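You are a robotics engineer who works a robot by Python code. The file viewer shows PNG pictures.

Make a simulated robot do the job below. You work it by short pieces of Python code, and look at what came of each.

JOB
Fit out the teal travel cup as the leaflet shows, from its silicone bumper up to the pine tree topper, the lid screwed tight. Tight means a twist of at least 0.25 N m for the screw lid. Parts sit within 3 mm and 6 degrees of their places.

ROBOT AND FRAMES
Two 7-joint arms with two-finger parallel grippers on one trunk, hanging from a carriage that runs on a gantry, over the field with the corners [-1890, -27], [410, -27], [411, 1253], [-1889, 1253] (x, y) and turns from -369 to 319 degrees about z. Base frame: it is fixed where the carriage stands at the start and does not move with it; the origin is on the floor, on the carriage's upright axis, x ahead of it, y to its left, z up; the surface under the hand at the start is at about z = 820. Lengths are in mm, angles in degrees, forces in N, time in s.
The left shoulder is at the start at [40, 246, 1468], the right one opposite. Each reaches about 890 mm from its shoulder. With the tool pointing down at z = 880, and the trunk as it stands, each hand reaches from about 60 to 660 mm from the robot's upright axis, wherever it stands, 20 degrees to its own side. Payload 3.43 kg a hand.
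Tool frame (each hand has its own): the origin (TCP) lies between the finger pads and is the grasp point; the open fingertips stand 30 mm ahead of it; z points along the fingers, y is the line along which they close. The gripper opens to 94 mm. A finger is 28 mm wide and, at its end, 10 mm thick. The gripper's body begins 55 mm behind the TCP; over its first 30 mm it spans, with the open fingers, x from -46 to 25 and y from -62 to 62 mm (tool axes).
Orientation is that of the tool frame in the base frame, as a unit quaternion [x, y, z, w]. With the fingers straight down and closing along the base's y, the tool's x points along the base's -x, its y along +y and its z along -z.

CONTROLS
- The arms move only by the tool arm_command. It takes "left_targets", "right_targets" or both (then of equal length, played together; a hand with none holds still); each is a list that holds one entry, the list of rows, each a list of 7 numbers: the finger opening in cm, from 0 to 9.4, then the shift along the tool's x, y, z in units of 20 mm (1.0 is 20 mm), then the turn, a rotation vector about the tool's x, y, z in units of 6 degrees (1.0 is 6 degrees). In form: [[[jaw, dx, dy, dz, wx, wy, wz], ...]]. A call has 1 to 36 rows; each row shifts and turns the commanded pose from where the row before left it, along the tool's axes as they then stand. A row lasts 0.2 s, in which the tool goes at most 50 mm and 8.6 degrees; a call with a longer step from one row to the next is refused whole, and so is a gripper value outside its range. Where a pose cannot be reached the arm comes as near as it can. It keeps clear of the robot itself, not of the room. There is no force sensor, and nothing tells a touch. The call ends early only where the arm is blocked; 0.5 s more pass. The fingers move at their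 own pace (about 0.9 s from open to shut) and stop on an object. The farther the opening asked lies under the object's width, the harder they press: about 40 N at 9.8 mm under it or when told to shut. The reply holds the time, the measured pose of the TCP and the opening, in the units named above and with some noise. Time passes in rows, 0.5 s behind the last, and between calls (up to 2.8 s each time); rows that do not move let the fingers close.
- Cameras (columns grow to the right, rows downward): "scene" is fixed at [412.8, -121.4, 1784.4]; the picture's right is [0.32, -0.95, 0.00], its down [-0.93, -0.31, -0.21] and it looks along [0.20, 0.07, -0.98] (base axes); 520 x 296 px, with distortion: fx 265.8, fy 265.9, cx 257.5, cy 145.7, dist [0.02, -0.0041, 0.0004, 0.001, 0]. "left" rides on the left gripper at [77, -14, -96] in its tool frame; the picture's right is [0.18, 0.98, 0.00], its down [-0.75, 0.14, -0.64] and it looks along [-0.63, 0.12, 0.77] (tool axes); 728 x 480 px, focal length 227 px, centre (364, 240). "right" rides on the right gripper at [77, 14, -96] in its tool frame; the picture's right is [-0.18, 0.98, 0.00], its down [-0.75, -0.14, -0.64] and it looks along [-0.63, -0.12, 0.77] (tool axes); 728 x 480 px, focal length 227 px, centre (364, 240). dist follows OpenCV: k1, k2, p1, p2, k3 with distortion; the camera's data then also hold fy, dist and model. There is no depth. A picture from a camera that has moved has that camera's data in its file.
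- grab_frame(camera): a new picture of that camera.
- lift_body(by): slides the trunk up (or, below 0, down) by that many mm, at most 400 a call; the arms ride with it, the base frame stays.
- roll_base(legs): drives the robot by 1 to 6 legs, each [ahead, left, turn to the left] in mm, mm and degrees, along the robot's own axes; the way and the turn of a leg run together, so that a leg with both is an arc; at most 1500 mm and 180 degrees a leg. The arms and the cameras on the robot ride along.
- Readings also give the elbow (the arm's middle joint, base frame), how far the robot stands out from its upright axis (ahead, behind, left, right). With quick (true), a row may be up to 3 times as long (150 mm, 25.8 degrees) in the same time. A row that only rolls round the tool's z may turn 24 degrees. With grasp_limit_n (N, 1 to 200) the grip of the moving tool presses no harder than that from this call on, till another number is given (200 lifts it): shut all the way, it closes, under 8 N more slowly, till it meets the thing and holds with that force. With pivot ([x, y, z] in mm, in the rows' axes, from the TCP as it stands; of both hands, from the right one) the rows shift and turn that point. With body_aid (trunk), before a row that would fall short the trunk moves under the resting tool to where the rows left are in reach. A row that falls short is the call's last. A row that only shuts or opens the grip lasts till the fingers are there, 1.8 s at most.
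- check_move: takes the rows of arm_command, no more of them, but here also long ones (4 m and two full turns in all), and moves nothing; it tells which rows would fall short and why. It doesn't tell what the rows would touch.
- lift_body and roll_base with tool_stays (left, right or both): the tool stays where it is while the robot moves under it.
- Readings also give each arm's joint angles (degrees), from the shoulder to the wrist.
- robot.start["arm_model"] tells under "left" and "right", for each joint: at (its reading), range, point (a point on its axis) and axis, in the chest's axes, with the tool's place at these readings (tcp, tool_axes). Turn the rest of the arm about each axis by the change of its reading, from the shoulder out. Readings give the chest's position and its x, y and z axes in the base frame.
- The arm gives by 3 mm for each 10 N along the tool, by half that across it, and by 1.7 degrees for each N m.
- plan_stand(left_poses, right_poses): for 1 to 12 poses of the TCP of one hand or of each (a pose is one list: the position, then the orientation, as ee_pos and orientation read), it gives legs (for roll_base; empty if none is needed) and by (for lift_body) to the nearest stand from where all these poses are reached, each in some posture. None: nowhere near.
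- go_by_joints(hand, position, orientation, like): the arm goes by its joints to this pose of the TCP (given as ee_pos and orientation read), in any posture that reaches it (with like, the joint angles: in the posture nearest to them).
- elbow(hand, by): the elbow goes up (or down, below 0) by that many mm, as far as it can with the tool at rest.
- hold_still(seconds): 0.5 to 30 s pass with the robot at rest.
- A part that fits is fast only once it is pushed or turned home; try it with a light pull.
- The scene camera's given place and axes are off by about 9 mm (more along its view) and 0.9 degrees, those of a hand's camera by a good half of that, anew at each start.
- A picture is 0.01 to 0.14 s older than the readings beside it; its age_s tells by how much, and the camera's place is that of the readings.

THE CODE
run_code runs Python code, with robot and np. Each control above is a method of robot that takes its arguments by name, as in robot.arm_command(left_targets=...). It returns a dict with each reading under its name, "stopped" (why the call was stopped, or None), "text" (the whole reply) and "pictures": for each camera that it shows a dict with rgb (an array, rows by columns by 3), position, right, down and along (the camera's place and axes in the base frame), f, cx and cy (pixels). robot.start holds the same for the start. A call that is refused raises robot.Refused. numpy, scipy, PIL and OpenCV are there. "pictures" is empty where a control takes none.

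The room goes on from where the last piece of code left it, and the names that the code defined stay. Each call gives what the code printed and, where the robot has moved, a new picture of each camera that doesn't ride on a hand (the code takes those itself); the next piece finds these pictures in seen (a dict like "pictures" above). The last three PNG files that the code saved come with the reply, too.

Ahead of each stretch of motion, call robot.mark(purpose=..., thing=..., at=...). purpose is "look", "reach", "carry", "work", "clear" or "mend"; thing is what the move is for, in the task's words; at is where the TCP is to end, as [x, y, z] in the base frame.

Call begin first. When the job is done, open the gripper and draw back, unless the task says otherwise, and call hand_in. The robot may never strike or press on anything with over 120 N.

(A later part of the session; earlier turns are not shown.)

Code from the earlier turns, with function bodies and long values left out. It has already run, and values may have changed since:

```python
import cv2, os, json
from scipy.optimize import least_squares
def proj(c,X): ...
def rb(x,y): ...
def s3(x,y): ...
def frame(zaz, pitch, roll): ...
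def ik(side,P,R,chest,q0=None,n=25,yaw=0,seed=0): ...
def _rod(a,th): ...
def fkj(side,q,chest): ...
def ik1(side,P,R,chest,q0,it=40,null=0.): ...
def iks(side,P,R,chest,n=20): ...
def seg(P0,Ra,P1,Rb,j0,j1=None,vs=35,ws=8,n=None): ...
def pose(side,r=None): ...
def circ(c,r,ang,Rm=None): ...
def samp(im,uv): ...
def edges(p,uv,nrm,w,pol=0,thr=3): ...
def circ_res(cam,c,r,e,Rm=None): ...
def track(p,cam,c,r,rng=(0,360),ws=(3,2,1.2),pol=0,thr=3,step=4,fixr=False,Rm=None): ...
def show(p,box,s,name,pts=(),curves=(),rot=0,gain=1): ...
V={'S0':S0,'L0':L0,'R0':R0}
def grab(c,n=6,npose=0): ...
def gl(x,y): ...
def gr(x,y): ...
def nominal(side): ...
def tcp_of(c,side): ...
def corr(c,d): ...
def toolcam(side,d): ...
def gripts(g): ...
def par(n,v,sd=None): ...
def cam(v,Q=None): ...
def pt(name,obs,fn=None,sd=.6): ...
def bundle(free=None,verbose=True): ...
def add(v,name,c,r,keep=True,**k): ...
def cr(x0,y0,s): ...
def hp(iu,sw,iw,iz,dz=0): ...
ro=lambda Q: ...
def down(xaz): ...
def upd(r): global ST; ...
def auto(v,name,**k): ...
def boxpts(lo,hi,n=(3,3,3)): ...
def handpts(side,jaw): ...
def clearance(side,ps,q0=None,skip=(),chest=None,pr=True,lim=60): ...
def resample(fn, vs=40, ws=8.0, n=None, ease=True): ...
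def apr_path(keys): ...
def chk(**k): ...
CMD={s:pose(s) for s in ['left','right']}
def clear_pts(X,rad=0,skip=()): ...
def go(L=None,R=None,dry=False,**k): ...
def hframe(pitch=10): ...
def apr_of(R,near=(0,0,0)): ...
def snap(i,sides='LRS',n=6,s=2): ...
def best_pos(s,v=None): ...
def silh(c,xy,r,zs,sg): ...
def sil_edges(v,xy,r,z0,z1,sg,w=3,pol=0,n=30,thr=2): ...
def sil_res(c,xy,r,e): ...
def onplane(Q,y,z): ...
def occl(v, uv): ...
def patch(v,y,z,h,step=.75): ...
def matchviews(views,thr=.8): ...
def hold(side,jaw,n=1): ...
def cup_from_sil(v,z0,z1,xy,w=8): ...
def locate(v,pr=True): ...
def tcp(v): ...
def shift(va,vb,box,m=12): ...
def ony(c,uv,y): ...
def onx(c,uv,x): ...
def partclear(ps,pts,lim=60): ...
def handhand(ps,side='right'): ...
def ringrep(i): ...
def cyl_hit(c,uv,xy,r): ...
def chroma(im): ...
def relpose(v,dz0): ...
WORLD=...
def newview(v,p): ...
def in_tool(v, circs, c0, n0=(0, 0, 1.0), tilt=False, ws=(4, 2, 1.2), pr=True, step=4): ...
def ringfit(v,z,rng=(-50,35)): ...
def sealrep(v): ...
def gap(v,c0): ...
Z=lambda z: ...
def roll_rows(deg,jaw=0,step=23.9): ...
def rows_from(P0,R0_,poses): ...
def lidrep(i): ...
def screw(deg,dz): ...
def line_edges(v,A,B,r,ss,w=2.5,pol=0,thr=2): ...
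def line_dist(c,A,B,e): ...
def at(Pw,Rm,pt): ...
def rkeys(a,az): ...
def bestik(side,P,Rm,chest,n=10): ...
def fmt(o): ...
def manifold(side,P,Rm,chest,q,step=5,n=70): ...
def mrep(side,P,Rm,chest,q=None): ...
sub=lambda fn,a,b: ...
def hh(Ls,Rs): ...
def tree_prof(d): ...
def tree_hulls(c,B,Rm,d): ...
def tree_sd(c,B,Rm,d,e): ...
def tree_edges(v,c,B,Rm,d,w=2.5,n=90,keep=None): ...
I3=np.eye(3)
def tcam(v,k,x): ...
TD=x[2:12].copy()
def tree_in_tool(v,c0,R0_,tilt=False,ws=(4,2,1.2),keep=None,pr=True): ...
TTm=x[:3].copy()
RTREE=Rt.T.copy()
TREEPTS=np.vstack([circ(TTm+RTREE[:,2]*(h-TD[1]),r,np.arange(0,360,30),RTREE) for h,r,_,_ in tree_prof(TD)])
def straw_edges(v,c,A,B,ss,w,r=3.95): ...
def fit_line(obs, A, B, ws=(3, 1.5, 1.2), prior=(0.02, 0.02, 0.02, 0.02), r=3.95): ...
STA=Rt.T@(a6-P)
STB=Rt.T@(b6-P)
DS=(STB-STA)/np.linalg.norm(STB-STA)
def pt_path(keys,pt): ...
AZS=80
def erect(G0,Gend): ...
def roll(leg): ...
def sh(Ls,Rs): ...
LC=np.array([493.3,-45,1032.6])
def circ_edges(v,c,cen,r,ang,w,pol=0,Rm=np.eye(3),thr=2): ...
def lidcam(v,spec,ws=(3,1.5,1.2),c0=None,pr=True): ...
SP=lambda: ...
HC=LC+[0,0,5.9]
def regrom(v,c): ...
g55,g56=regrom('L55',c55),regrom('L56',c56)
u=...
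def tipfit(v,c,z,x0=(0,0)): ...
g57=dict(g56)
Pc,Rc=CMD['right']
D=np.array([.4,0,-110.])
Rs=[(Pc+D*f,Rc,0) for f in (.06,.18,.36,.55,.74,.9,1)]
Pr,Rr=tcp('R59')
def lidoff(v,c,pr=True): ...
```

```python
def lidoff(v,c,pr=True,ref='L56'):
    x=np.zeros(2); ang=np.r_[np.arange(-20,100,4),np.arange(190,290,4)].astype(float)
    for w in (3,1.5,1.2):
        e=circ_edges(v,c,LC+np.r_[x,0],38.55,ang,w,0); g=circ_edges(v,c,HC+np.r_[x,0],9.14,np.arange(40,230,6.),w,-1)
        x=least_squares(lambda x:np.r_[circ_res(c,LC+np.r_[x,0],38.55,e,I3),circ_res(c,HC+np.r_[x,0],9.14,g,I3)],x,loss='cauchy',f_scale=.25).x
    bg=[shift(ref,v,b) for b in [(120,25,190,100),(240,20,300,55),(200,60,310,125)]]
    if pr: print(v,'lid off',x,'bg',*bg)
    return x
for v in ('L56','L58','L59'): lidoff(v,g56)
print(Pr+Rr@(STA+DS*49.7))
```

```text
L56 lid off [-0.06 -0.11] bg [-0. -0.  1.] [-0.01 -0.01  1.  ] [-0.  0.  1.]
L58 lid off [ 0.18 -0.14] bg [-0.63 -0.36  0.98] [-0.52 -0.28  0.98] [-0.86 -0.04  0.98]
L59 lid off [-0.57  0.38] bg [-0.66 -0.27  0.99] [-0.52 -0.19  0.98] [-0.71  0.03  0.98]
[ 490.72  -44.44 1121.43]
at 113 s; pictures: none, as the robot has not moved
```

```python
Pc,Rc=CMD['right']; D=np.array([1.7,-.7,-73.])
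Rs=[(Pc+D*[g,g,f],Rc,0) for f,g in ((.1,.6),(.35,.8),(.65,.9),(.88,1),(1,1))]
qs=clearance('right',[(a,b,7) for a,b,_ in Rs],lim=70); m=sh([CMD['left']]*5,Rs)
robot.mark(purpose='carry',thing='straw',at=(Pc+D).round(1).tolist())
if m>20: r=go(R=Rs)
snap(60,'LR')
Pr,Rr=tcp('R60'); print('collar underside',Pr+Rr@(STA+DS*49.7),'collar in hand',shift('R57','R60',(352,172,378,184))); lidoff('L60',g56)
show(V['L60'],(u[0]-45,u[1]-75,u[0]+45,u[1]+25),9,'a.png',curves=[proj(g57,circ(HC+[0,0,h],r_,np.arange(0,361,10))) for h,r_ in ((0,9.14),(12.4,6.3))])
```

```text
right hand-grom 19@4; hand-neck 25@4; hand-cup 39@4; hand-stub 43@4; arm-wall 47@0; hand-bar 66@4
left+topper to right+straw 29.8 @ 4
t 114.2 stopped None
left [430.4, 6.7, 1075.4] [0.83, -0.321, 0.425, 0.164] w 32.1 q [38.2, -2.9, -102.8, 95.0, 28.9, -63.4, -137.3] elb [363.4, 463.9, 1200.0]
right [490.0, -59.0, 1089.5] [-0.589, 0.703, 0.256, 0.306] w 6.7 q [74.1, 83.9, -108.3, 109.5, -31.8, 27.2, 36.1] elb [218.4, -316.2, 1437.9]
chest [116.6, 264.0, 1466.4] [117.0, 260.5, 0.0]
{"right joints allow a turn about the tool's z of": [130.0, -210.0]}
left err pos [ 0.5  -0.4   1.07] rot(base) [-0.12 -0.18 -0.27]
right err pos [1.6  0.18 0.97] rot(base) [ 0.21 -0.07 -0.1 ]
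collar underside [ 492.06  -44.06 1047.45] collar in hand [-0.41  0.04  0.85]
L60 lid off [0.13 0.24] bg [-0.72 -0.26  0.99] [-0.61 -0.2   0.99] [-0.8  -0.    0.98]
at 114 s; pictures: scene, b.png, a.png
```

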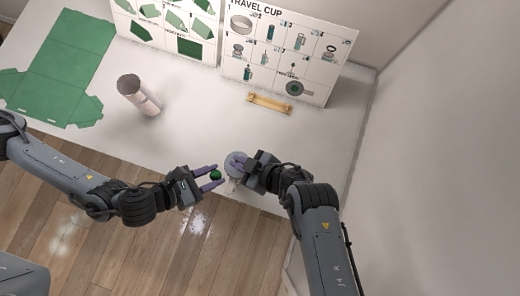

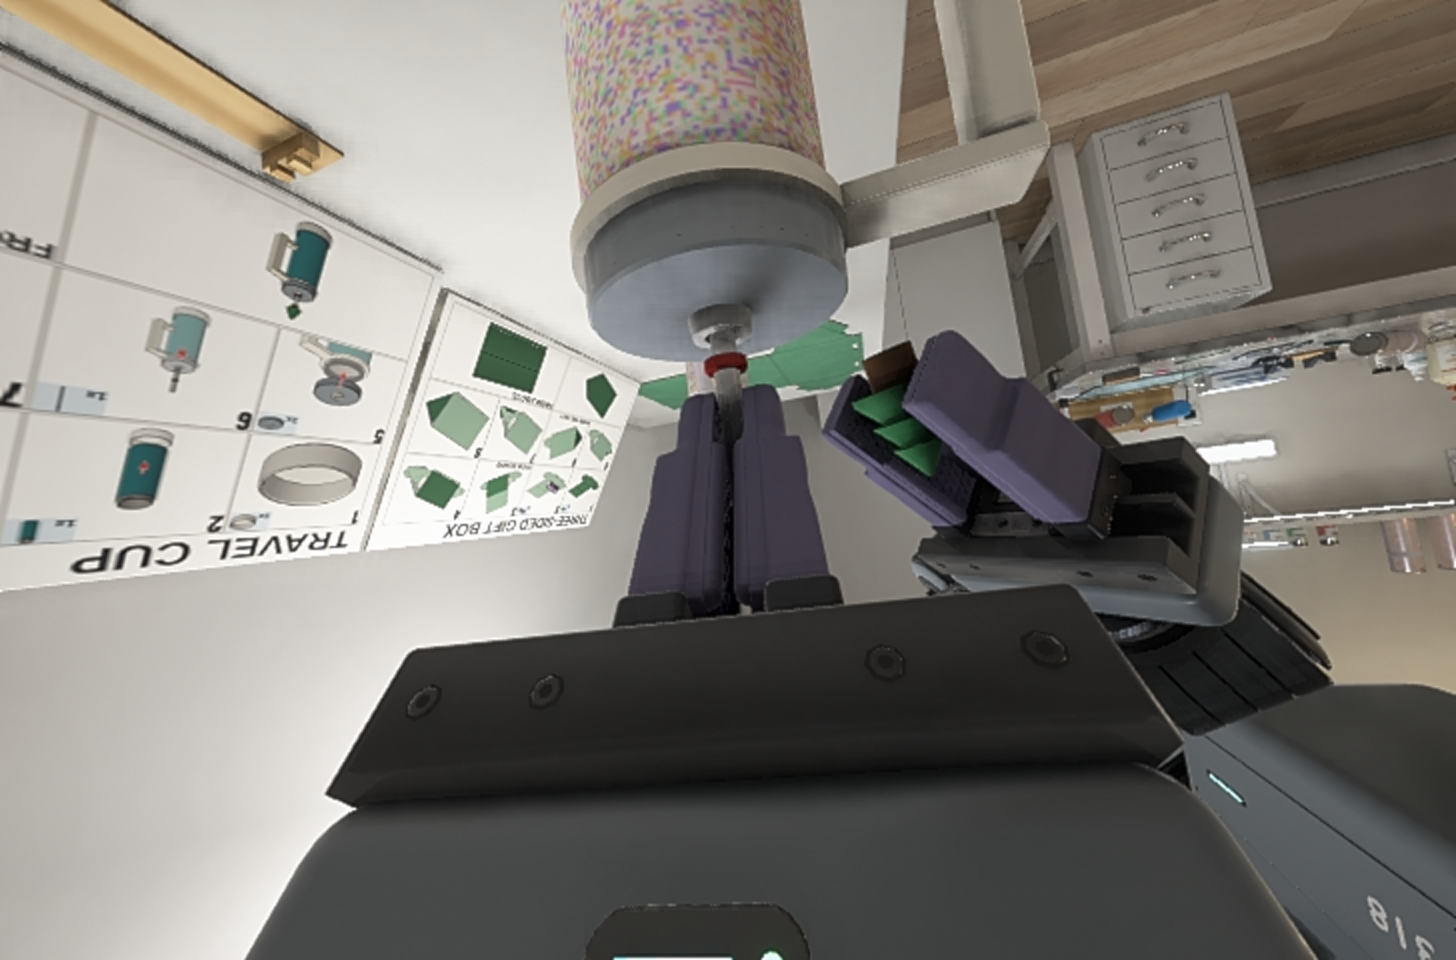

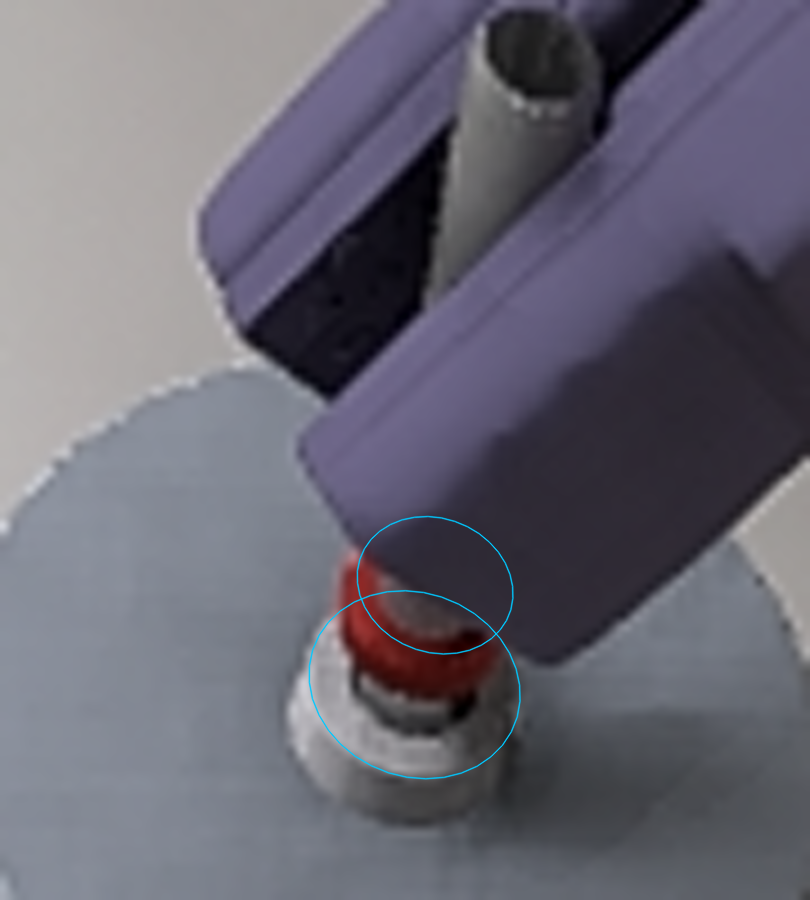

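```python
def rlid(v,ws=(4,2,1.2),c0=None):
    c=cam(v); x=LC.copy() if c0 is None else np.array(c0,float); azc=np.degrees(np.arctan2(c['t'][1]-LC[1],c['t'][0]-LC[0]))
    spec=[(0,38.55,np.r_[np.arange(-60,60,4),np.arange(85,125,4),np.arange(-160,-85,4)]+azc,0),(-14.7,38.55,np.arange(-50,50,4)+azc,0),(0,9.14,np.arange(-70,71,10)+azc,0)]
    for w in ws:
        E=[circ_edges(v,c,x+[0,0,dz],r,ang.astype(float),w,pol,thr=1) for dz,r,ang,pol in spec]
        s=least_squares(lambda x:np.concatenate([circ_res(c,x+[0,0,dz],r,e,I3) for (dz,r,_,_),e in zip(spec,E) if len(e)]),x,loss='cauchy',f_scale=.25); x=s.x
    print(v,'lid',x,round(float(np.median(np.abs(s.fun))),2)); return x,E
x,E=rlid('R60',c0=[492.2,-44.2,1033.5]); c=cam('R60'); CU=STA+DS*49.7; print('gap',(Pr+Rr@CU)[2]-x[2]-5.9)
show(V['R60'],(280,60,440,220),7,'a.png',pts=E,curves=[proj(c,circ(x+[0,0,5.9],9.14,np.arange(0,361,10))),proj(c,circ(Pr+Rr@CU,6.3,np.arange(0,361,10)))],rot=180,gain=1.3)
os.remove('b.png')
```

```text
R60 lid [ 492.67  -41.94 1033.37] 0.17
gap 8.179883295651143
at 114 s; pictures: a.png
```

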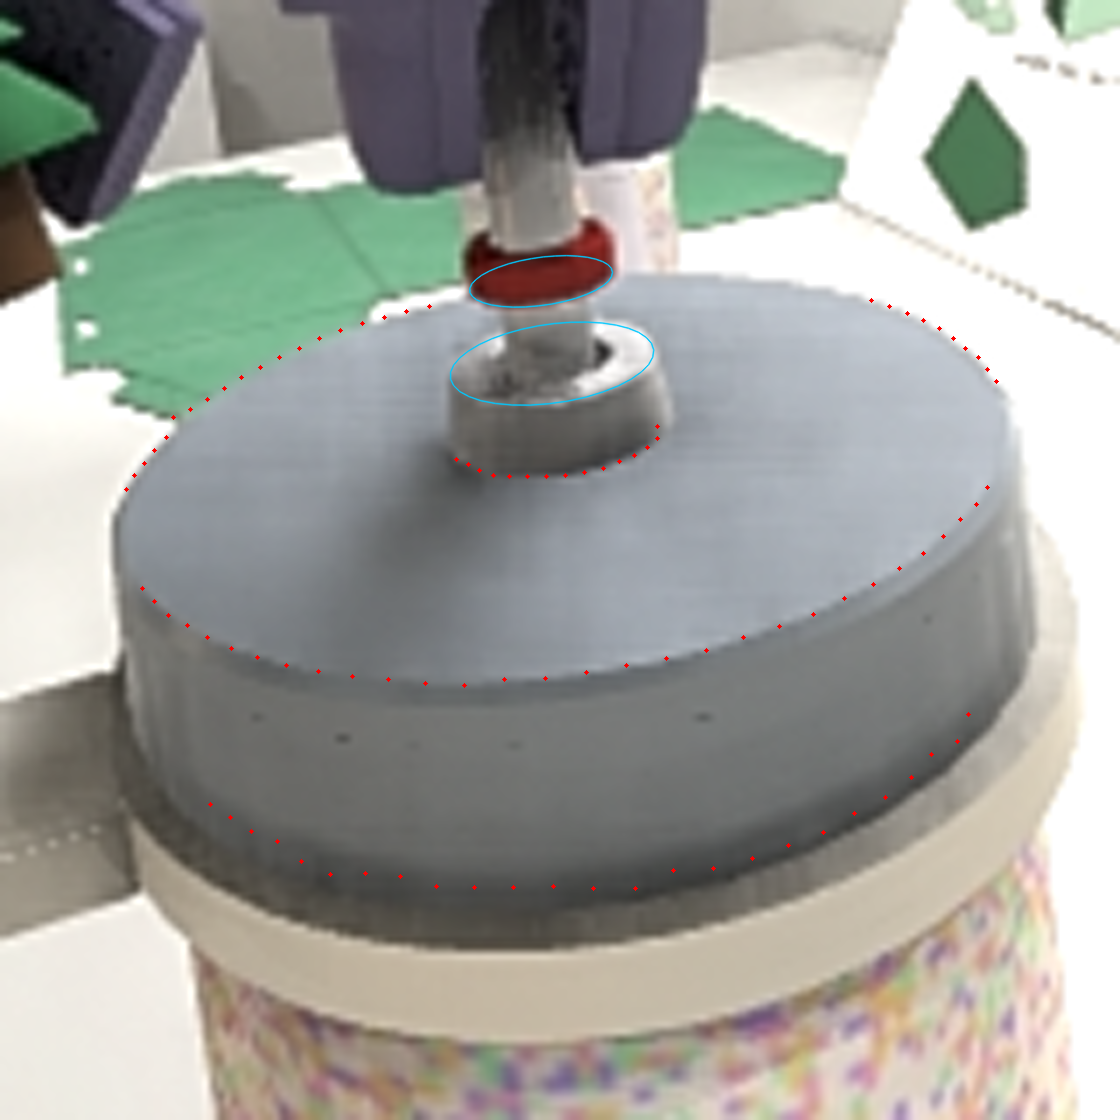

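```python
Pc,Rc=CMD['right']; PS0=Pc.copy(); uf=np.array([np.cos(np.radians(AZS)),np.sin(np.radians(AZS)),0])
Rs=[(Pc+[0,-.2,-h]+uf*g,Rc,0) for h,g in ((4,0),(8,0),(10.5,.5),(12.5,1.1))]
robot.mark(purpose='work',thing='straw',at=Rs[-1][0].round(1).tolist())
r=go(R=Rs)
snap(61,'LR')
Pr,Rr=tcp('R61'); print('collar underside',Pr+Rr@CU,'collar in hand',shift('R60','R61',(352,172,378,188))); lidoff('L61',g56)
show(V['L61'],(u[0]-45,u[1]-75,u[0]+45,u[1]+25),9,'a.png'); show(V['R61'],(280,70,440,230),7,'b.png',rot=180,gain=1.3)
```

```text
t 115.3 stopped None
left [430.3, 6.8, 1074.5] [0.83, -0.322, 0.424, 0.165] w 32.1 q [38.1, -2.8, -102.8, 95.0, 28.9, -63.4, -137.3] elb [361.1, 463.3, 1200.2]
right [490.6, -60.9, 1082.3] [-0.589, 0.703, 0.257, 0.306] w 6.8 q [73.1, 83.0, -108.5, 108.2, -30.8, 27.6, 35.7] elb [223.7, -316.8, 1439.8]
chest [116.8, 263.7, 1466.6] [117.0, 260.4, -0.1]
{"right joints allow a turn about the tool's z of": [130.0, -210.0]}
left err pos [ 0.4  -0.3   0.17] rot(base) [-0.13 -0.07 -0.43]
right err pos [ 2.01 -2.6   6.27] rot(base) [ 0.29 -0.   -0.06]
collar underside [ 493.46  -45.59 1040.54] collar in hand [ 0.24 -0.14  0.79]
L61 lid off [0.67 0.42] bg [-1.1   0.12  1.  ] [-0.82  0.03  1.  ] [-0.51  0.17  0.97]
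at 115 s; pictures: scene, a.png, b.png
```

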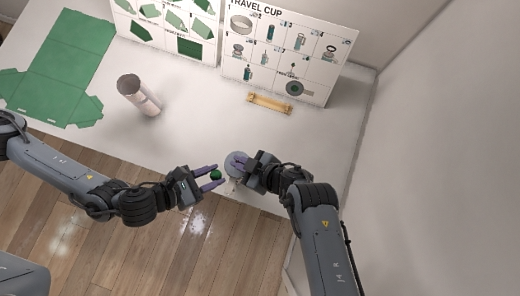

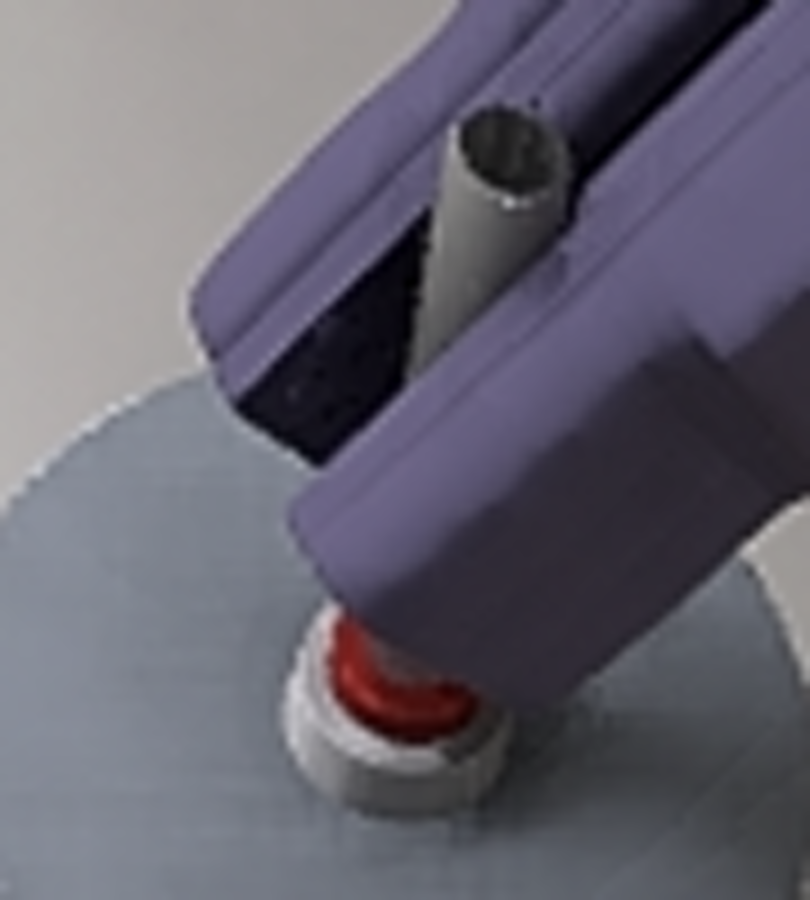

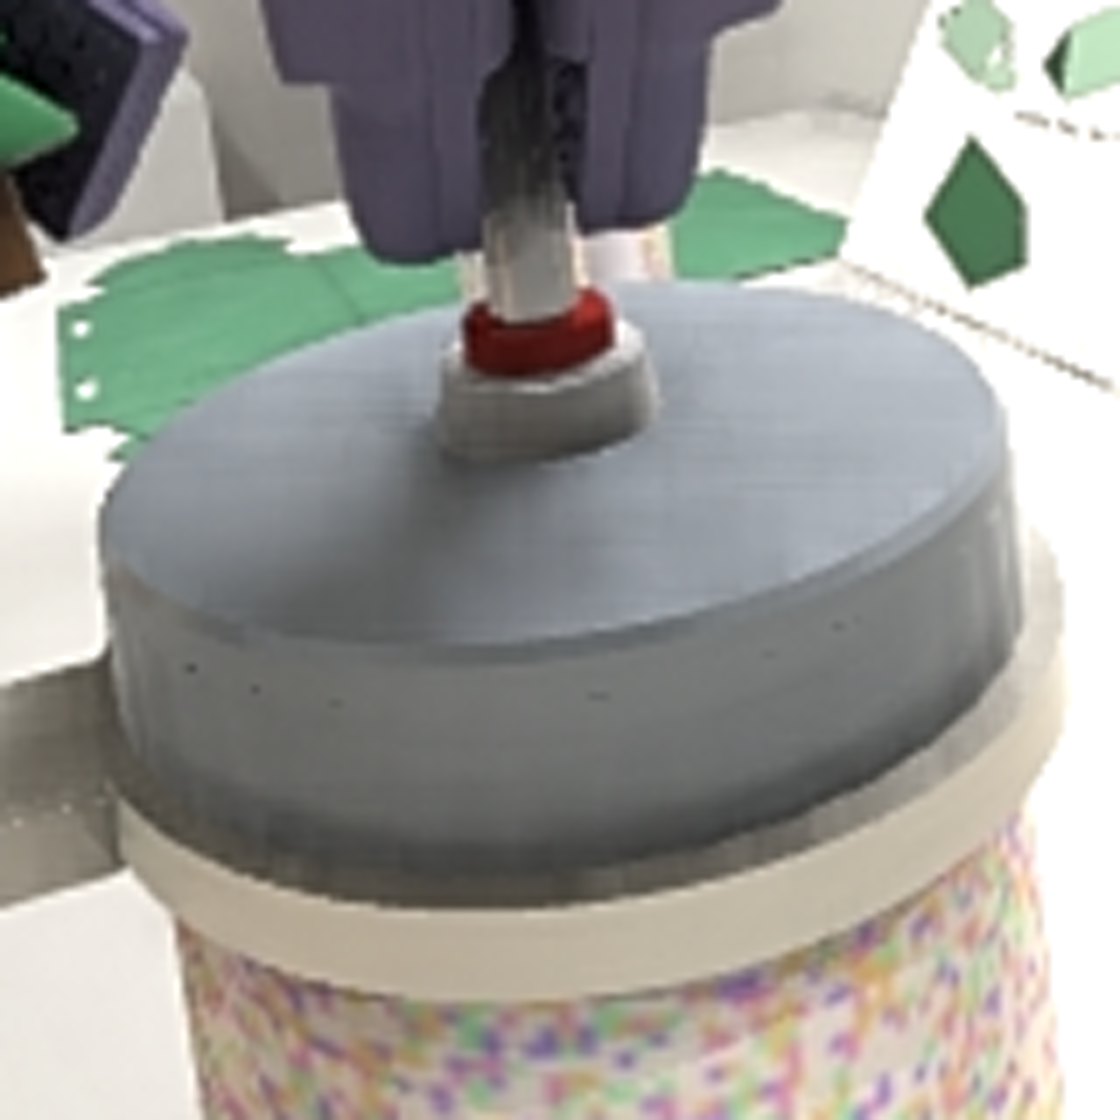

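```python
Pc,Rc=CMD['right']
Rs=[(PS0+[-.1,-.1,-h]+uf*g,Rc,0) for h,g in ((9.5,.5),(6.5,0),(4,0))]
robot.mark(purpose='work',thing='straw',at=Rs[-1][0].round(1).tolist())
r=go(R=Rs)
snap(62,'LR')
Pr,Rr=tcp('R62'); print('collar underside',Pr+Rr@CU,'collar in hand',shift('R61','R62',(352,172,378,188)),'lid in hand cam',shift('R61','R62',(300,80,420,150))); lidoff('L62',g56)
show(V['R61'],(280,70,440,230),6,'a.png',rot=180,gain=1.3); show(V['R62'],(280,70,440,230),6,'b.png',rot=180,gain=1.3)
```

```text
t 116.4 stopped None
left [430.2, 7.1, 1075.1] [0.83, -0.321, 0.425, 0.164] w 32.1 q [38.2, -2.8, -102.7, 95.1, 28.9, -63.5, -137.3] elb [361.6, 465.4, 1197.0]
right [489.2, -59.1, 1084.3] [-0.589, 0.703, 0.256, 0.305] w 6.7 q [73.3, 83.5, -108.2, 108.9, -31.3, 27.1, 35.8] elb [220.6, -316.3, 1440.8]
chest [116.5, 264.2, 1466.2] [117.0, 260.4, 0.0]
{"right joints allow a turn about the tool's z of": [130.0, -210.0]}
left err pos [0.3  0.   0.77] rot(base) [-0.12 -0.18 -0.27]
right err pos [ 0.9   0.18 -0.23] rot(base) [ 0.14  0.01 -0.07]
collar underside [ 492.57  -44.63 1042.33] collar in hand [-0.05  0.02  0.99] lid in hand cam [-0.23 -0.02  1.  ]
L62 lid off [ 1.99 -1.3 ] bg [-0.57 -0.45  0.98] [-0.56 -0.31  0.98] [-0.95 -0.08  0.97]
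at 116 s; pictures: scene, a.png, b.png
```

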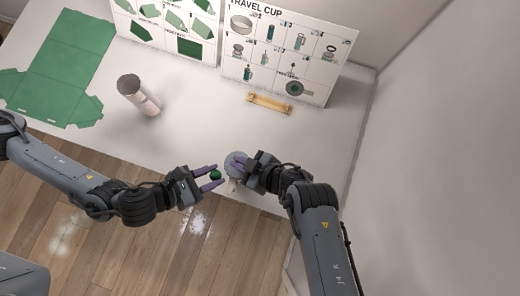

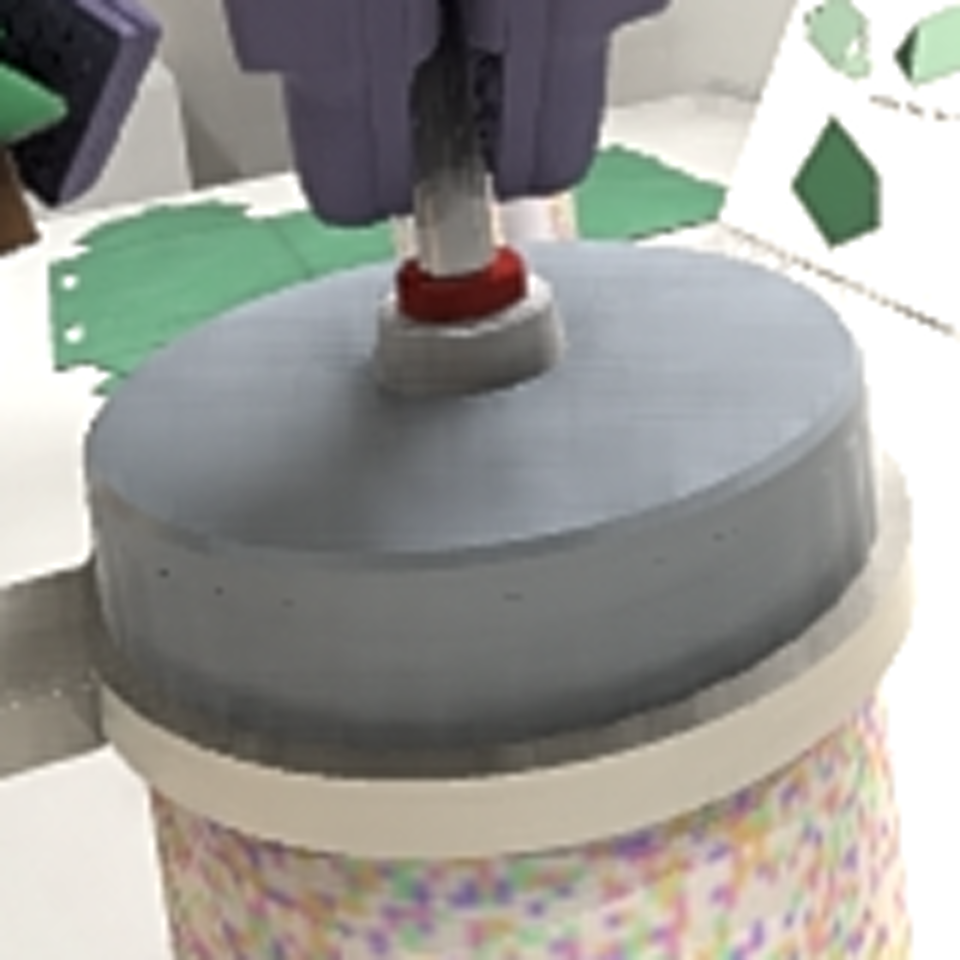

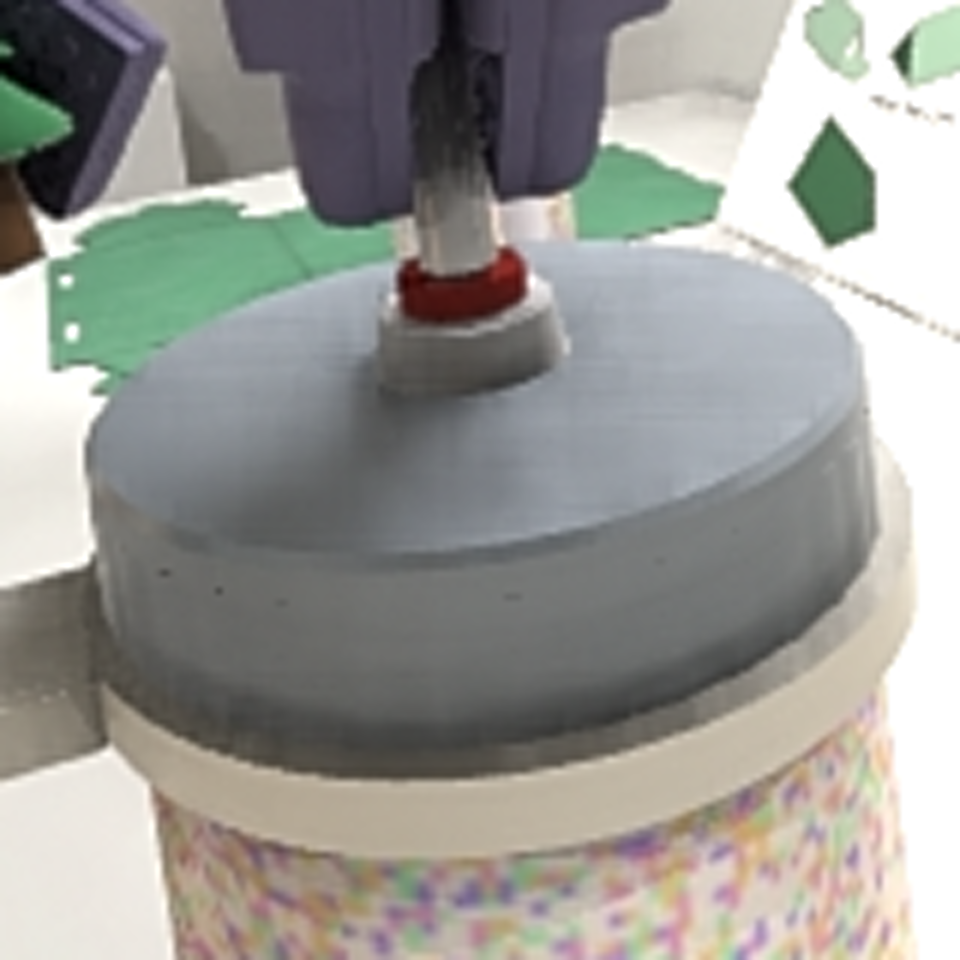

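```python
Pc,Rc=CMD['right']; Pd=PS0+[0,-.3,-7.6]
robot.mark(purpose='clear',thing='straw',at=(Pd-uf*55+[0,0,4]).round(1).tolist())
Rs=[((Pc+Pd)/2,Rc,0),(Pd,Rc,0),(Pd,Rc,0)]+[(Pd,Rc,50)]+[(Pd-uf*d+[0,0,h],Rc,j) for d,h,j in ((8,0,65),(26,2,80),(45,3,90),(55,4,90))]
qs=clearance('right',Rs[3:],lim=70); m=sh([CMD['left']]*len(Rs),Rs); m=hh([(CMD['left'][0],CMD['left'][1],32)]*len(Rs),Rs)
if m>12:
    r=go(R=Rs)
    snap(63,'LR'); lidoff('L63',g56)
    show(V['L63'],(u[0]-55,u[1]-75,u[0]+55,u[1]+55),8,'c.png')
```

```text
right hand-neck 17@0; hand-grom 18@0; hand-cup 31@0; hand-stub 31@0; hand-bar 38@2; arm-wall 49@4
left+topper to right+straw 28.4 @ 1
hand-hand 8.1 @ 4
at 116 s; pictures: none, as the robot has not moved
```

```python
Rs=[((Pc+Pd)/2,Rc,0),(Pd,Rc,0),(Pd,Rc,0)]+[(Pd,Rc,24)]+[(Pd-uf*d+[0,0,h],Rc,j) for d,h,j in ((8,0,24),(26,2,30),(45,3,55),(55,4,75))]
m=hh([(CMD['left'][0],CMD['left'][1],32)]*len(Rs),Rs)
if m>12:
    r=go(R=Rs)
    snap(63,'LR'); lidoff('L63',g56)
    show(V['L63'],(u[0]-55,u[1]-75,u[0]+55,u[1]+55),8,'c.png')
```

```text
hand-hand 23.3 @ 3
t 118.8 stopped None
left [430.2, 7.2, 1075.0] [0.83, -0.321, 0.425, 0.164] w 32.1 q [38.2, -2.8, -102.8, 95.1, 29.0, -63.5, -137.3] elb [361.6, 465.4, 1197.0]
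right [481.7, -115.5, 1085.7] [-0.589, 0.703, 0.256, 0.306] w 74.6 q [72.9, 87.1, -107.0, 103.6, -35.5, 34.0, 29.4] elb [199.0, -321.4, 1443.7]
chest [116.7, 264.0, 1466.3] [117.0, 260.5, 0.0]
{"right joints allow a turn about the tool's z of": [140.0, -200.0]}
left err pos [0.3  0.1  0.67] rot(base) [-0.12 -0.18 -0.27]
right err pos [ 2.85 -1.86  0.77] rot(base) [ 0.21 -0.07 -0.1 ]
L63 lid off [ 0.34 -1.48] bg [-0.43  0.04  0.98] [-0.41 -0.2   0.98] [-0.88 -0.06  0.97]
at 119 s; pictures: scene, a.png, b.png, c.png
```

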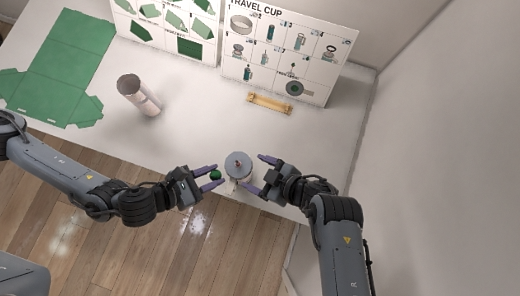

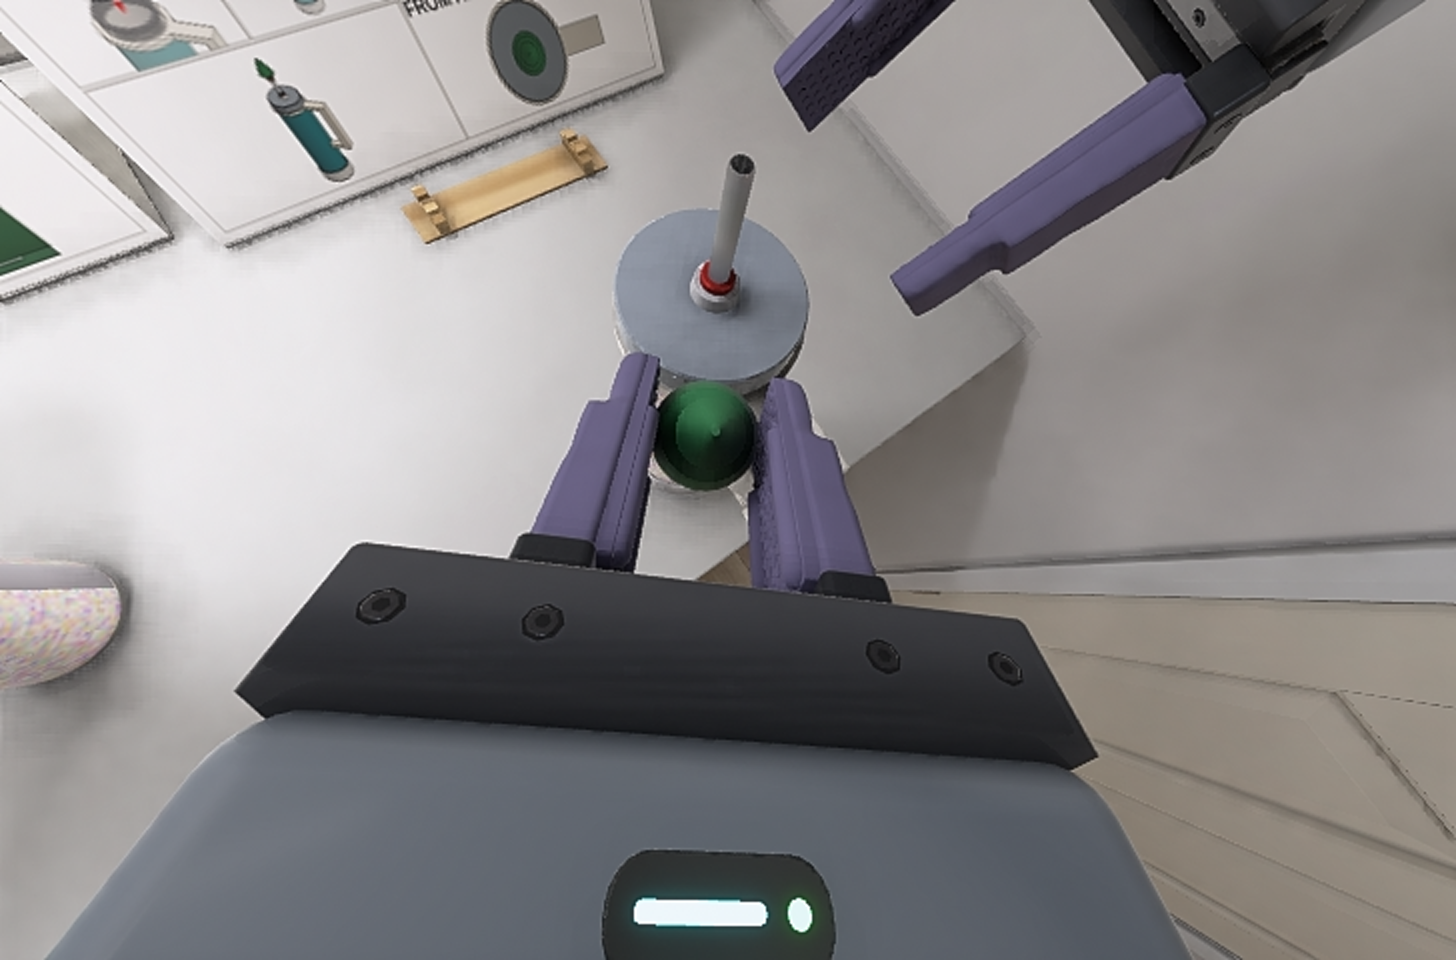

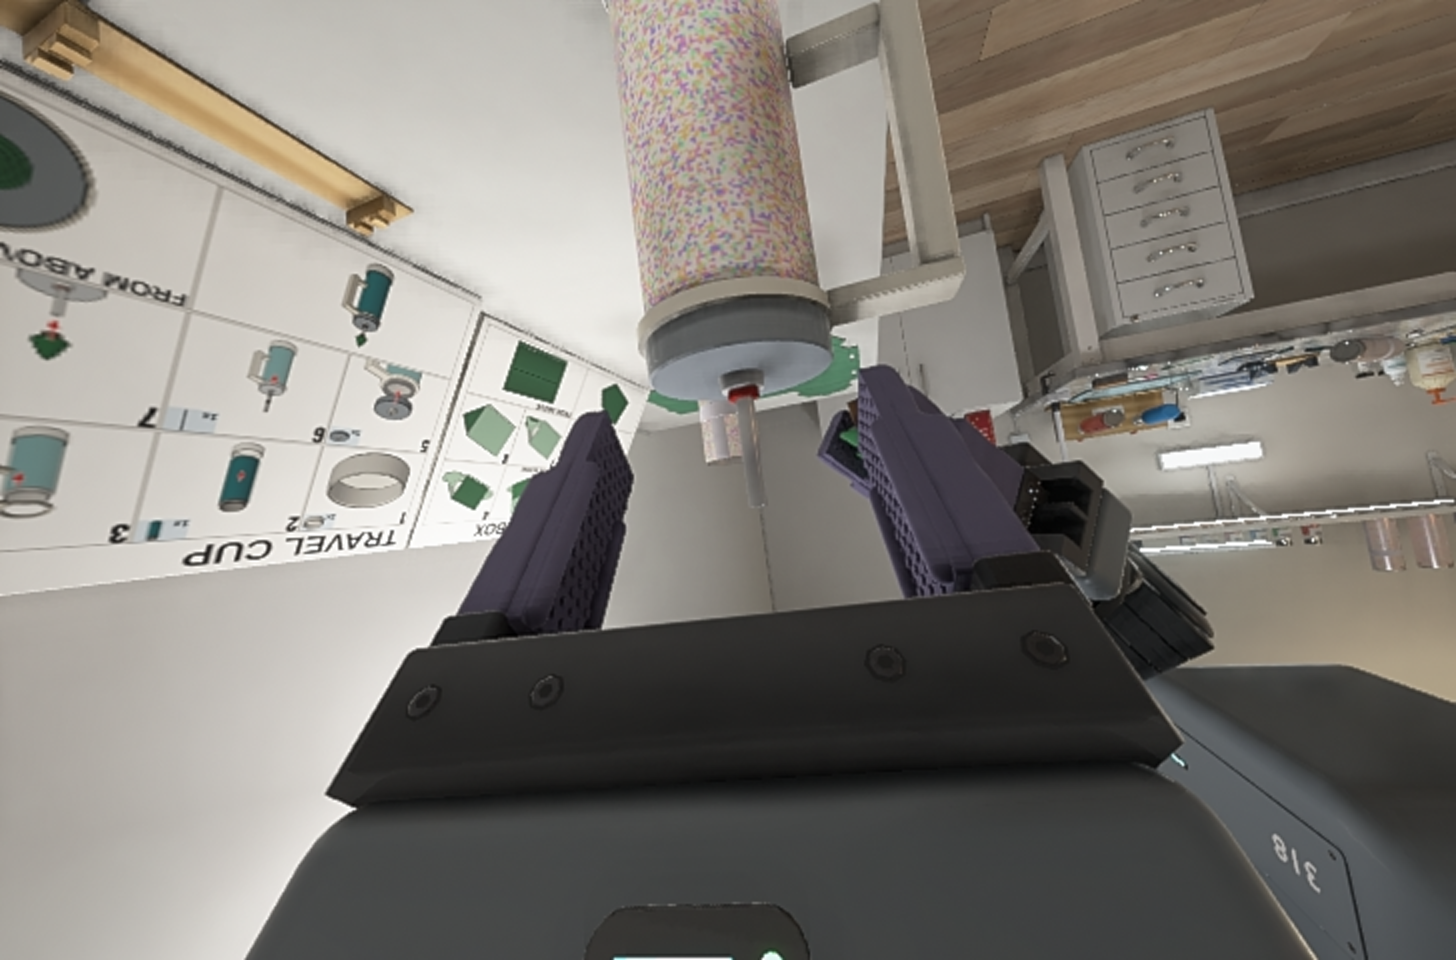

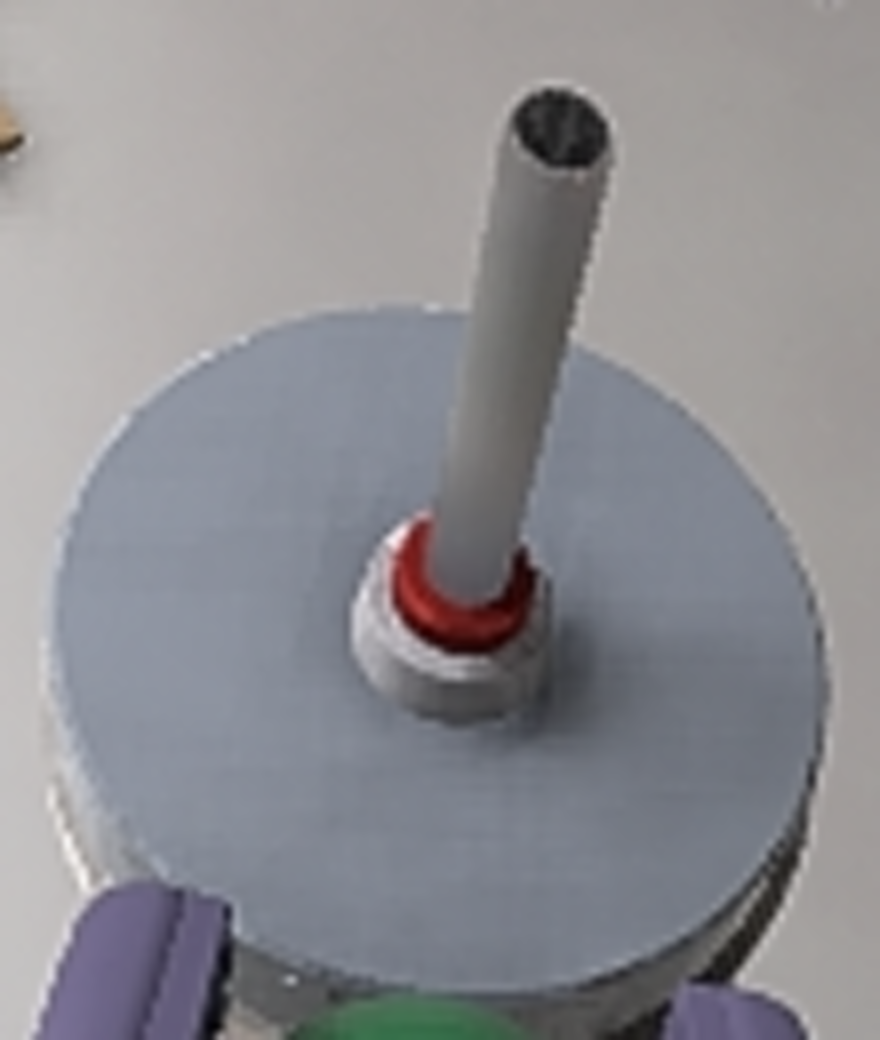

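```python
SP2=lambda:[(0,38.55,np.r_[np.arange(-20,100,4),np.arange(170,290,4)],0),(5.9,9.14,np.arange(50,220,6),-1)]
c63,E63=lidcam('L63',SP2(),c0=[494.6,-48,1032.8]); LW=LC+(cam('L63')['t']-c63['t']); print('lid by left',LW)
xr,Er=rlid('R63',c0=[493,-45,1033.3]); r63=dict(cam('R63')); r63['t']=r63['t']+LC-xr
a,b,Es,res=fit_line([('L63',c63,np.arange(8,44,1.)),('R63',r63,np.arange(6,46,1.))],HC,HC+[0,0,50.7],prior=(.01,.01,.01,.01)); print(a,b,res)
z=1089.2
for w in (3,1.5):
    e=circ_edges('L63',c63,np.r_[b[:2],z],3.2,np.arange(0,360,10.),w,1); s=least_squares(lambda p:circ_res(c63,np.r_[b[0]+p[2],b[1]+p[2],p[0]],p[1],e,I3),[z,3.2,0]); z=s.x[0]
print('top z, bore',s.x)
show(V['L63'],(330,65,400,165),9,'a.png',pts=Es[0]+[e]); show(V['R63'],(310,140,430,280),8,'b.png',pts=Es[1]+Er,curves=[proj(r63,circ(np.r_[b[:2],z],3.95,np.arange(0,361,10)))],rot=180,gain=1.3); os.remove('c.png')
xt,e,_=tree_in_tool('L54',TTm,RTREE); xt,e,_=tree_in_tool('L55',TTm,RTREE); print(TTm,'apex moved',shift('L48','L63',(350,208,368,226)))
```

```text
L63 lid at [ 494.06  -47.66 1032.87] res 0.25 [60, 24]
lid by left [ 494.06  -47.66 1032.87]
R63 lid [ 492.73  -47.12 1033.61] 0.24
[ 493.54  -45.03 1038.5 ] [ 492.55  -44.27 1089.2 ] 0.18465549683444893
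top z, bore [1090.1     3.29    0.07]
L54 rim in tool [-5.94  0.03 22.83 -0.   -0.  ] res 0.11 71
L55 rim in tool [-5.84 -0.05 22.69 -0.    0.  ] res 0.12 69
[-6.01  0.08 22.92] apex moved [-0.1  -0.17  0.94]
at 119 s; pictures: a.png, b.png
```

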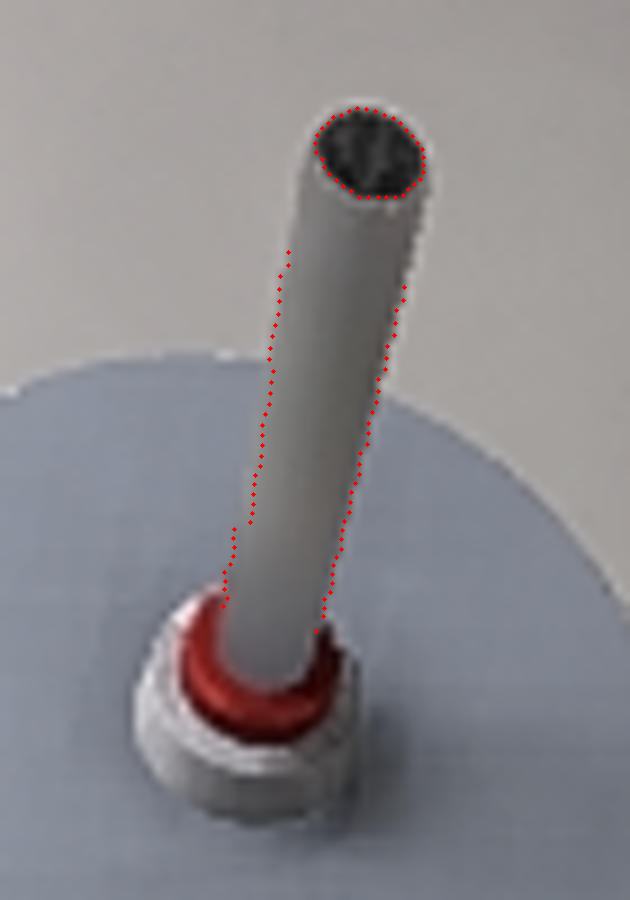

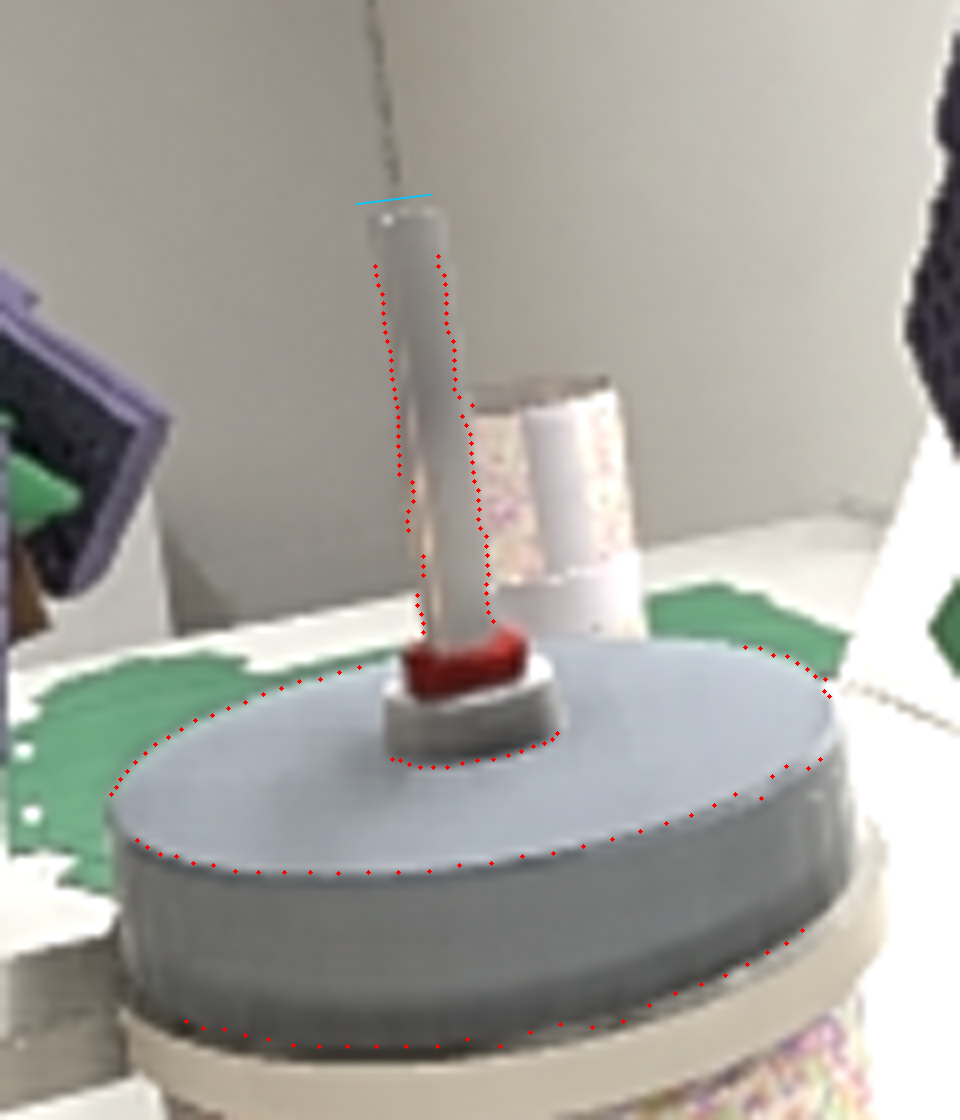

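```python
TTm=np.array([-5.9,0,22.8]); WORLD['straw']=(494,-47,4,1089.4)
Pl,Rl_=CMD['left']; al=apr_of(Rl_,(-42,36,0)); T0=Pl+Rl_@TTm; Pt,Rt=tcp('L63'); err=Pt+Rt@TTm-T0; print('err',err,'tree axis when at 52',frame(-62,52,0)@RTREE[:,2])
TG=LW+[0,0,56.5+TD[1]+6]-err*.7
ft=pt_path([(0,*T0,*al,0),(.4,452,-10,1100,-50,43,0,0),(.75,478,-33,1117,-58,50,0,0),(1,*TG,-62,52,0,0)],TTm); Lt=resample(ft,vs=20,ws=5); print(len(Lt),TG)
ql=clearance('left',[(a,b,32) for a,b,_ in Lt],lim=50); partclear(Lt,TREEPTS); print(ql[-1]); m=hh([(a,b,32) for a,b,_ in Lt],[(CMD['right'][0],CMD['right'][1],75)]*len(Lt))
dense=[ft(s) for s in np.linspace(0,1,60)]; partclear(dense,TREEPTS); clearance('left',[(a,b,32) for a,b,_ in dense],lim=20)
if m>15:
    robot.mark(purpose='carry',thing='pine tree topper',at=Lt[-1][0].round(1).tolist())
    r=go(L=Lt)
    snap(64,'LR'); show(V['R64'],(310,170,440,310),8,'c.png',rot=180,gain=1.3)
```

```text
err [0.78 0.48 0.26] tree axis when at 52 [-0.  0.  1.]
7 [ 493.51  -48.   1108.64]
left hand-straw 14@6; hand-neck 35@0; hand-stub 37@0; hand-bar 38@0; hand-cup 44@0
part straw 6.6@6; neck 27.1@0; stub 36.8@0; cup 38.2@0; bar 45.1@0; grom 48.2@0
(array([  35.89,  -16.02,  -62.14,   80.55,  -47.91,  -62.61, -121.02]), np.float64(0.004643799902795675), array([ 354.94,  390.09, 1217.27]))
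hand-hand 36.8 @ 6
part straw 6.6@59; neck 20.7@0; stub 28.4@0; cup 29.8@0; bar 38.5@0; grom 46.4@0
left hand-straw 14@59
t 121.5 stopped None
left [490.7, -37.9, 1131.5] [0.809, -0.489, 0.279, 0.169] w 31.9 q [48.8, -13.6, -73.0, 79.9, -53.1, -52.1, -101.0] elb [407.4, 403.8, 1262.3]
right [481.6, -115.3, 1085.6] [-0.589, 0.703, 0.256, 0.306] w 74.6 q [72.9, 87.1, -107.0, 103.6, -35.5, 34.0, 29.5] elb [199.0, -321.4, 1443.7]
chest [116.6, 264.1, 1466.3] [117.0, 260.5, 0.0]
{"left joints allow a turn about the tool's z of": [120.0, -40.0]}
left err pos [1.59 1.81 1.26] rot(base) [-0.08 -0.01 -0.31]
right err pos [ 2.75 -1.66  0.67] rot(base) [ 0.21 -0.07 -0.1 ]
at 122 s; pictures: scene, a.png, b.png, c.png
```

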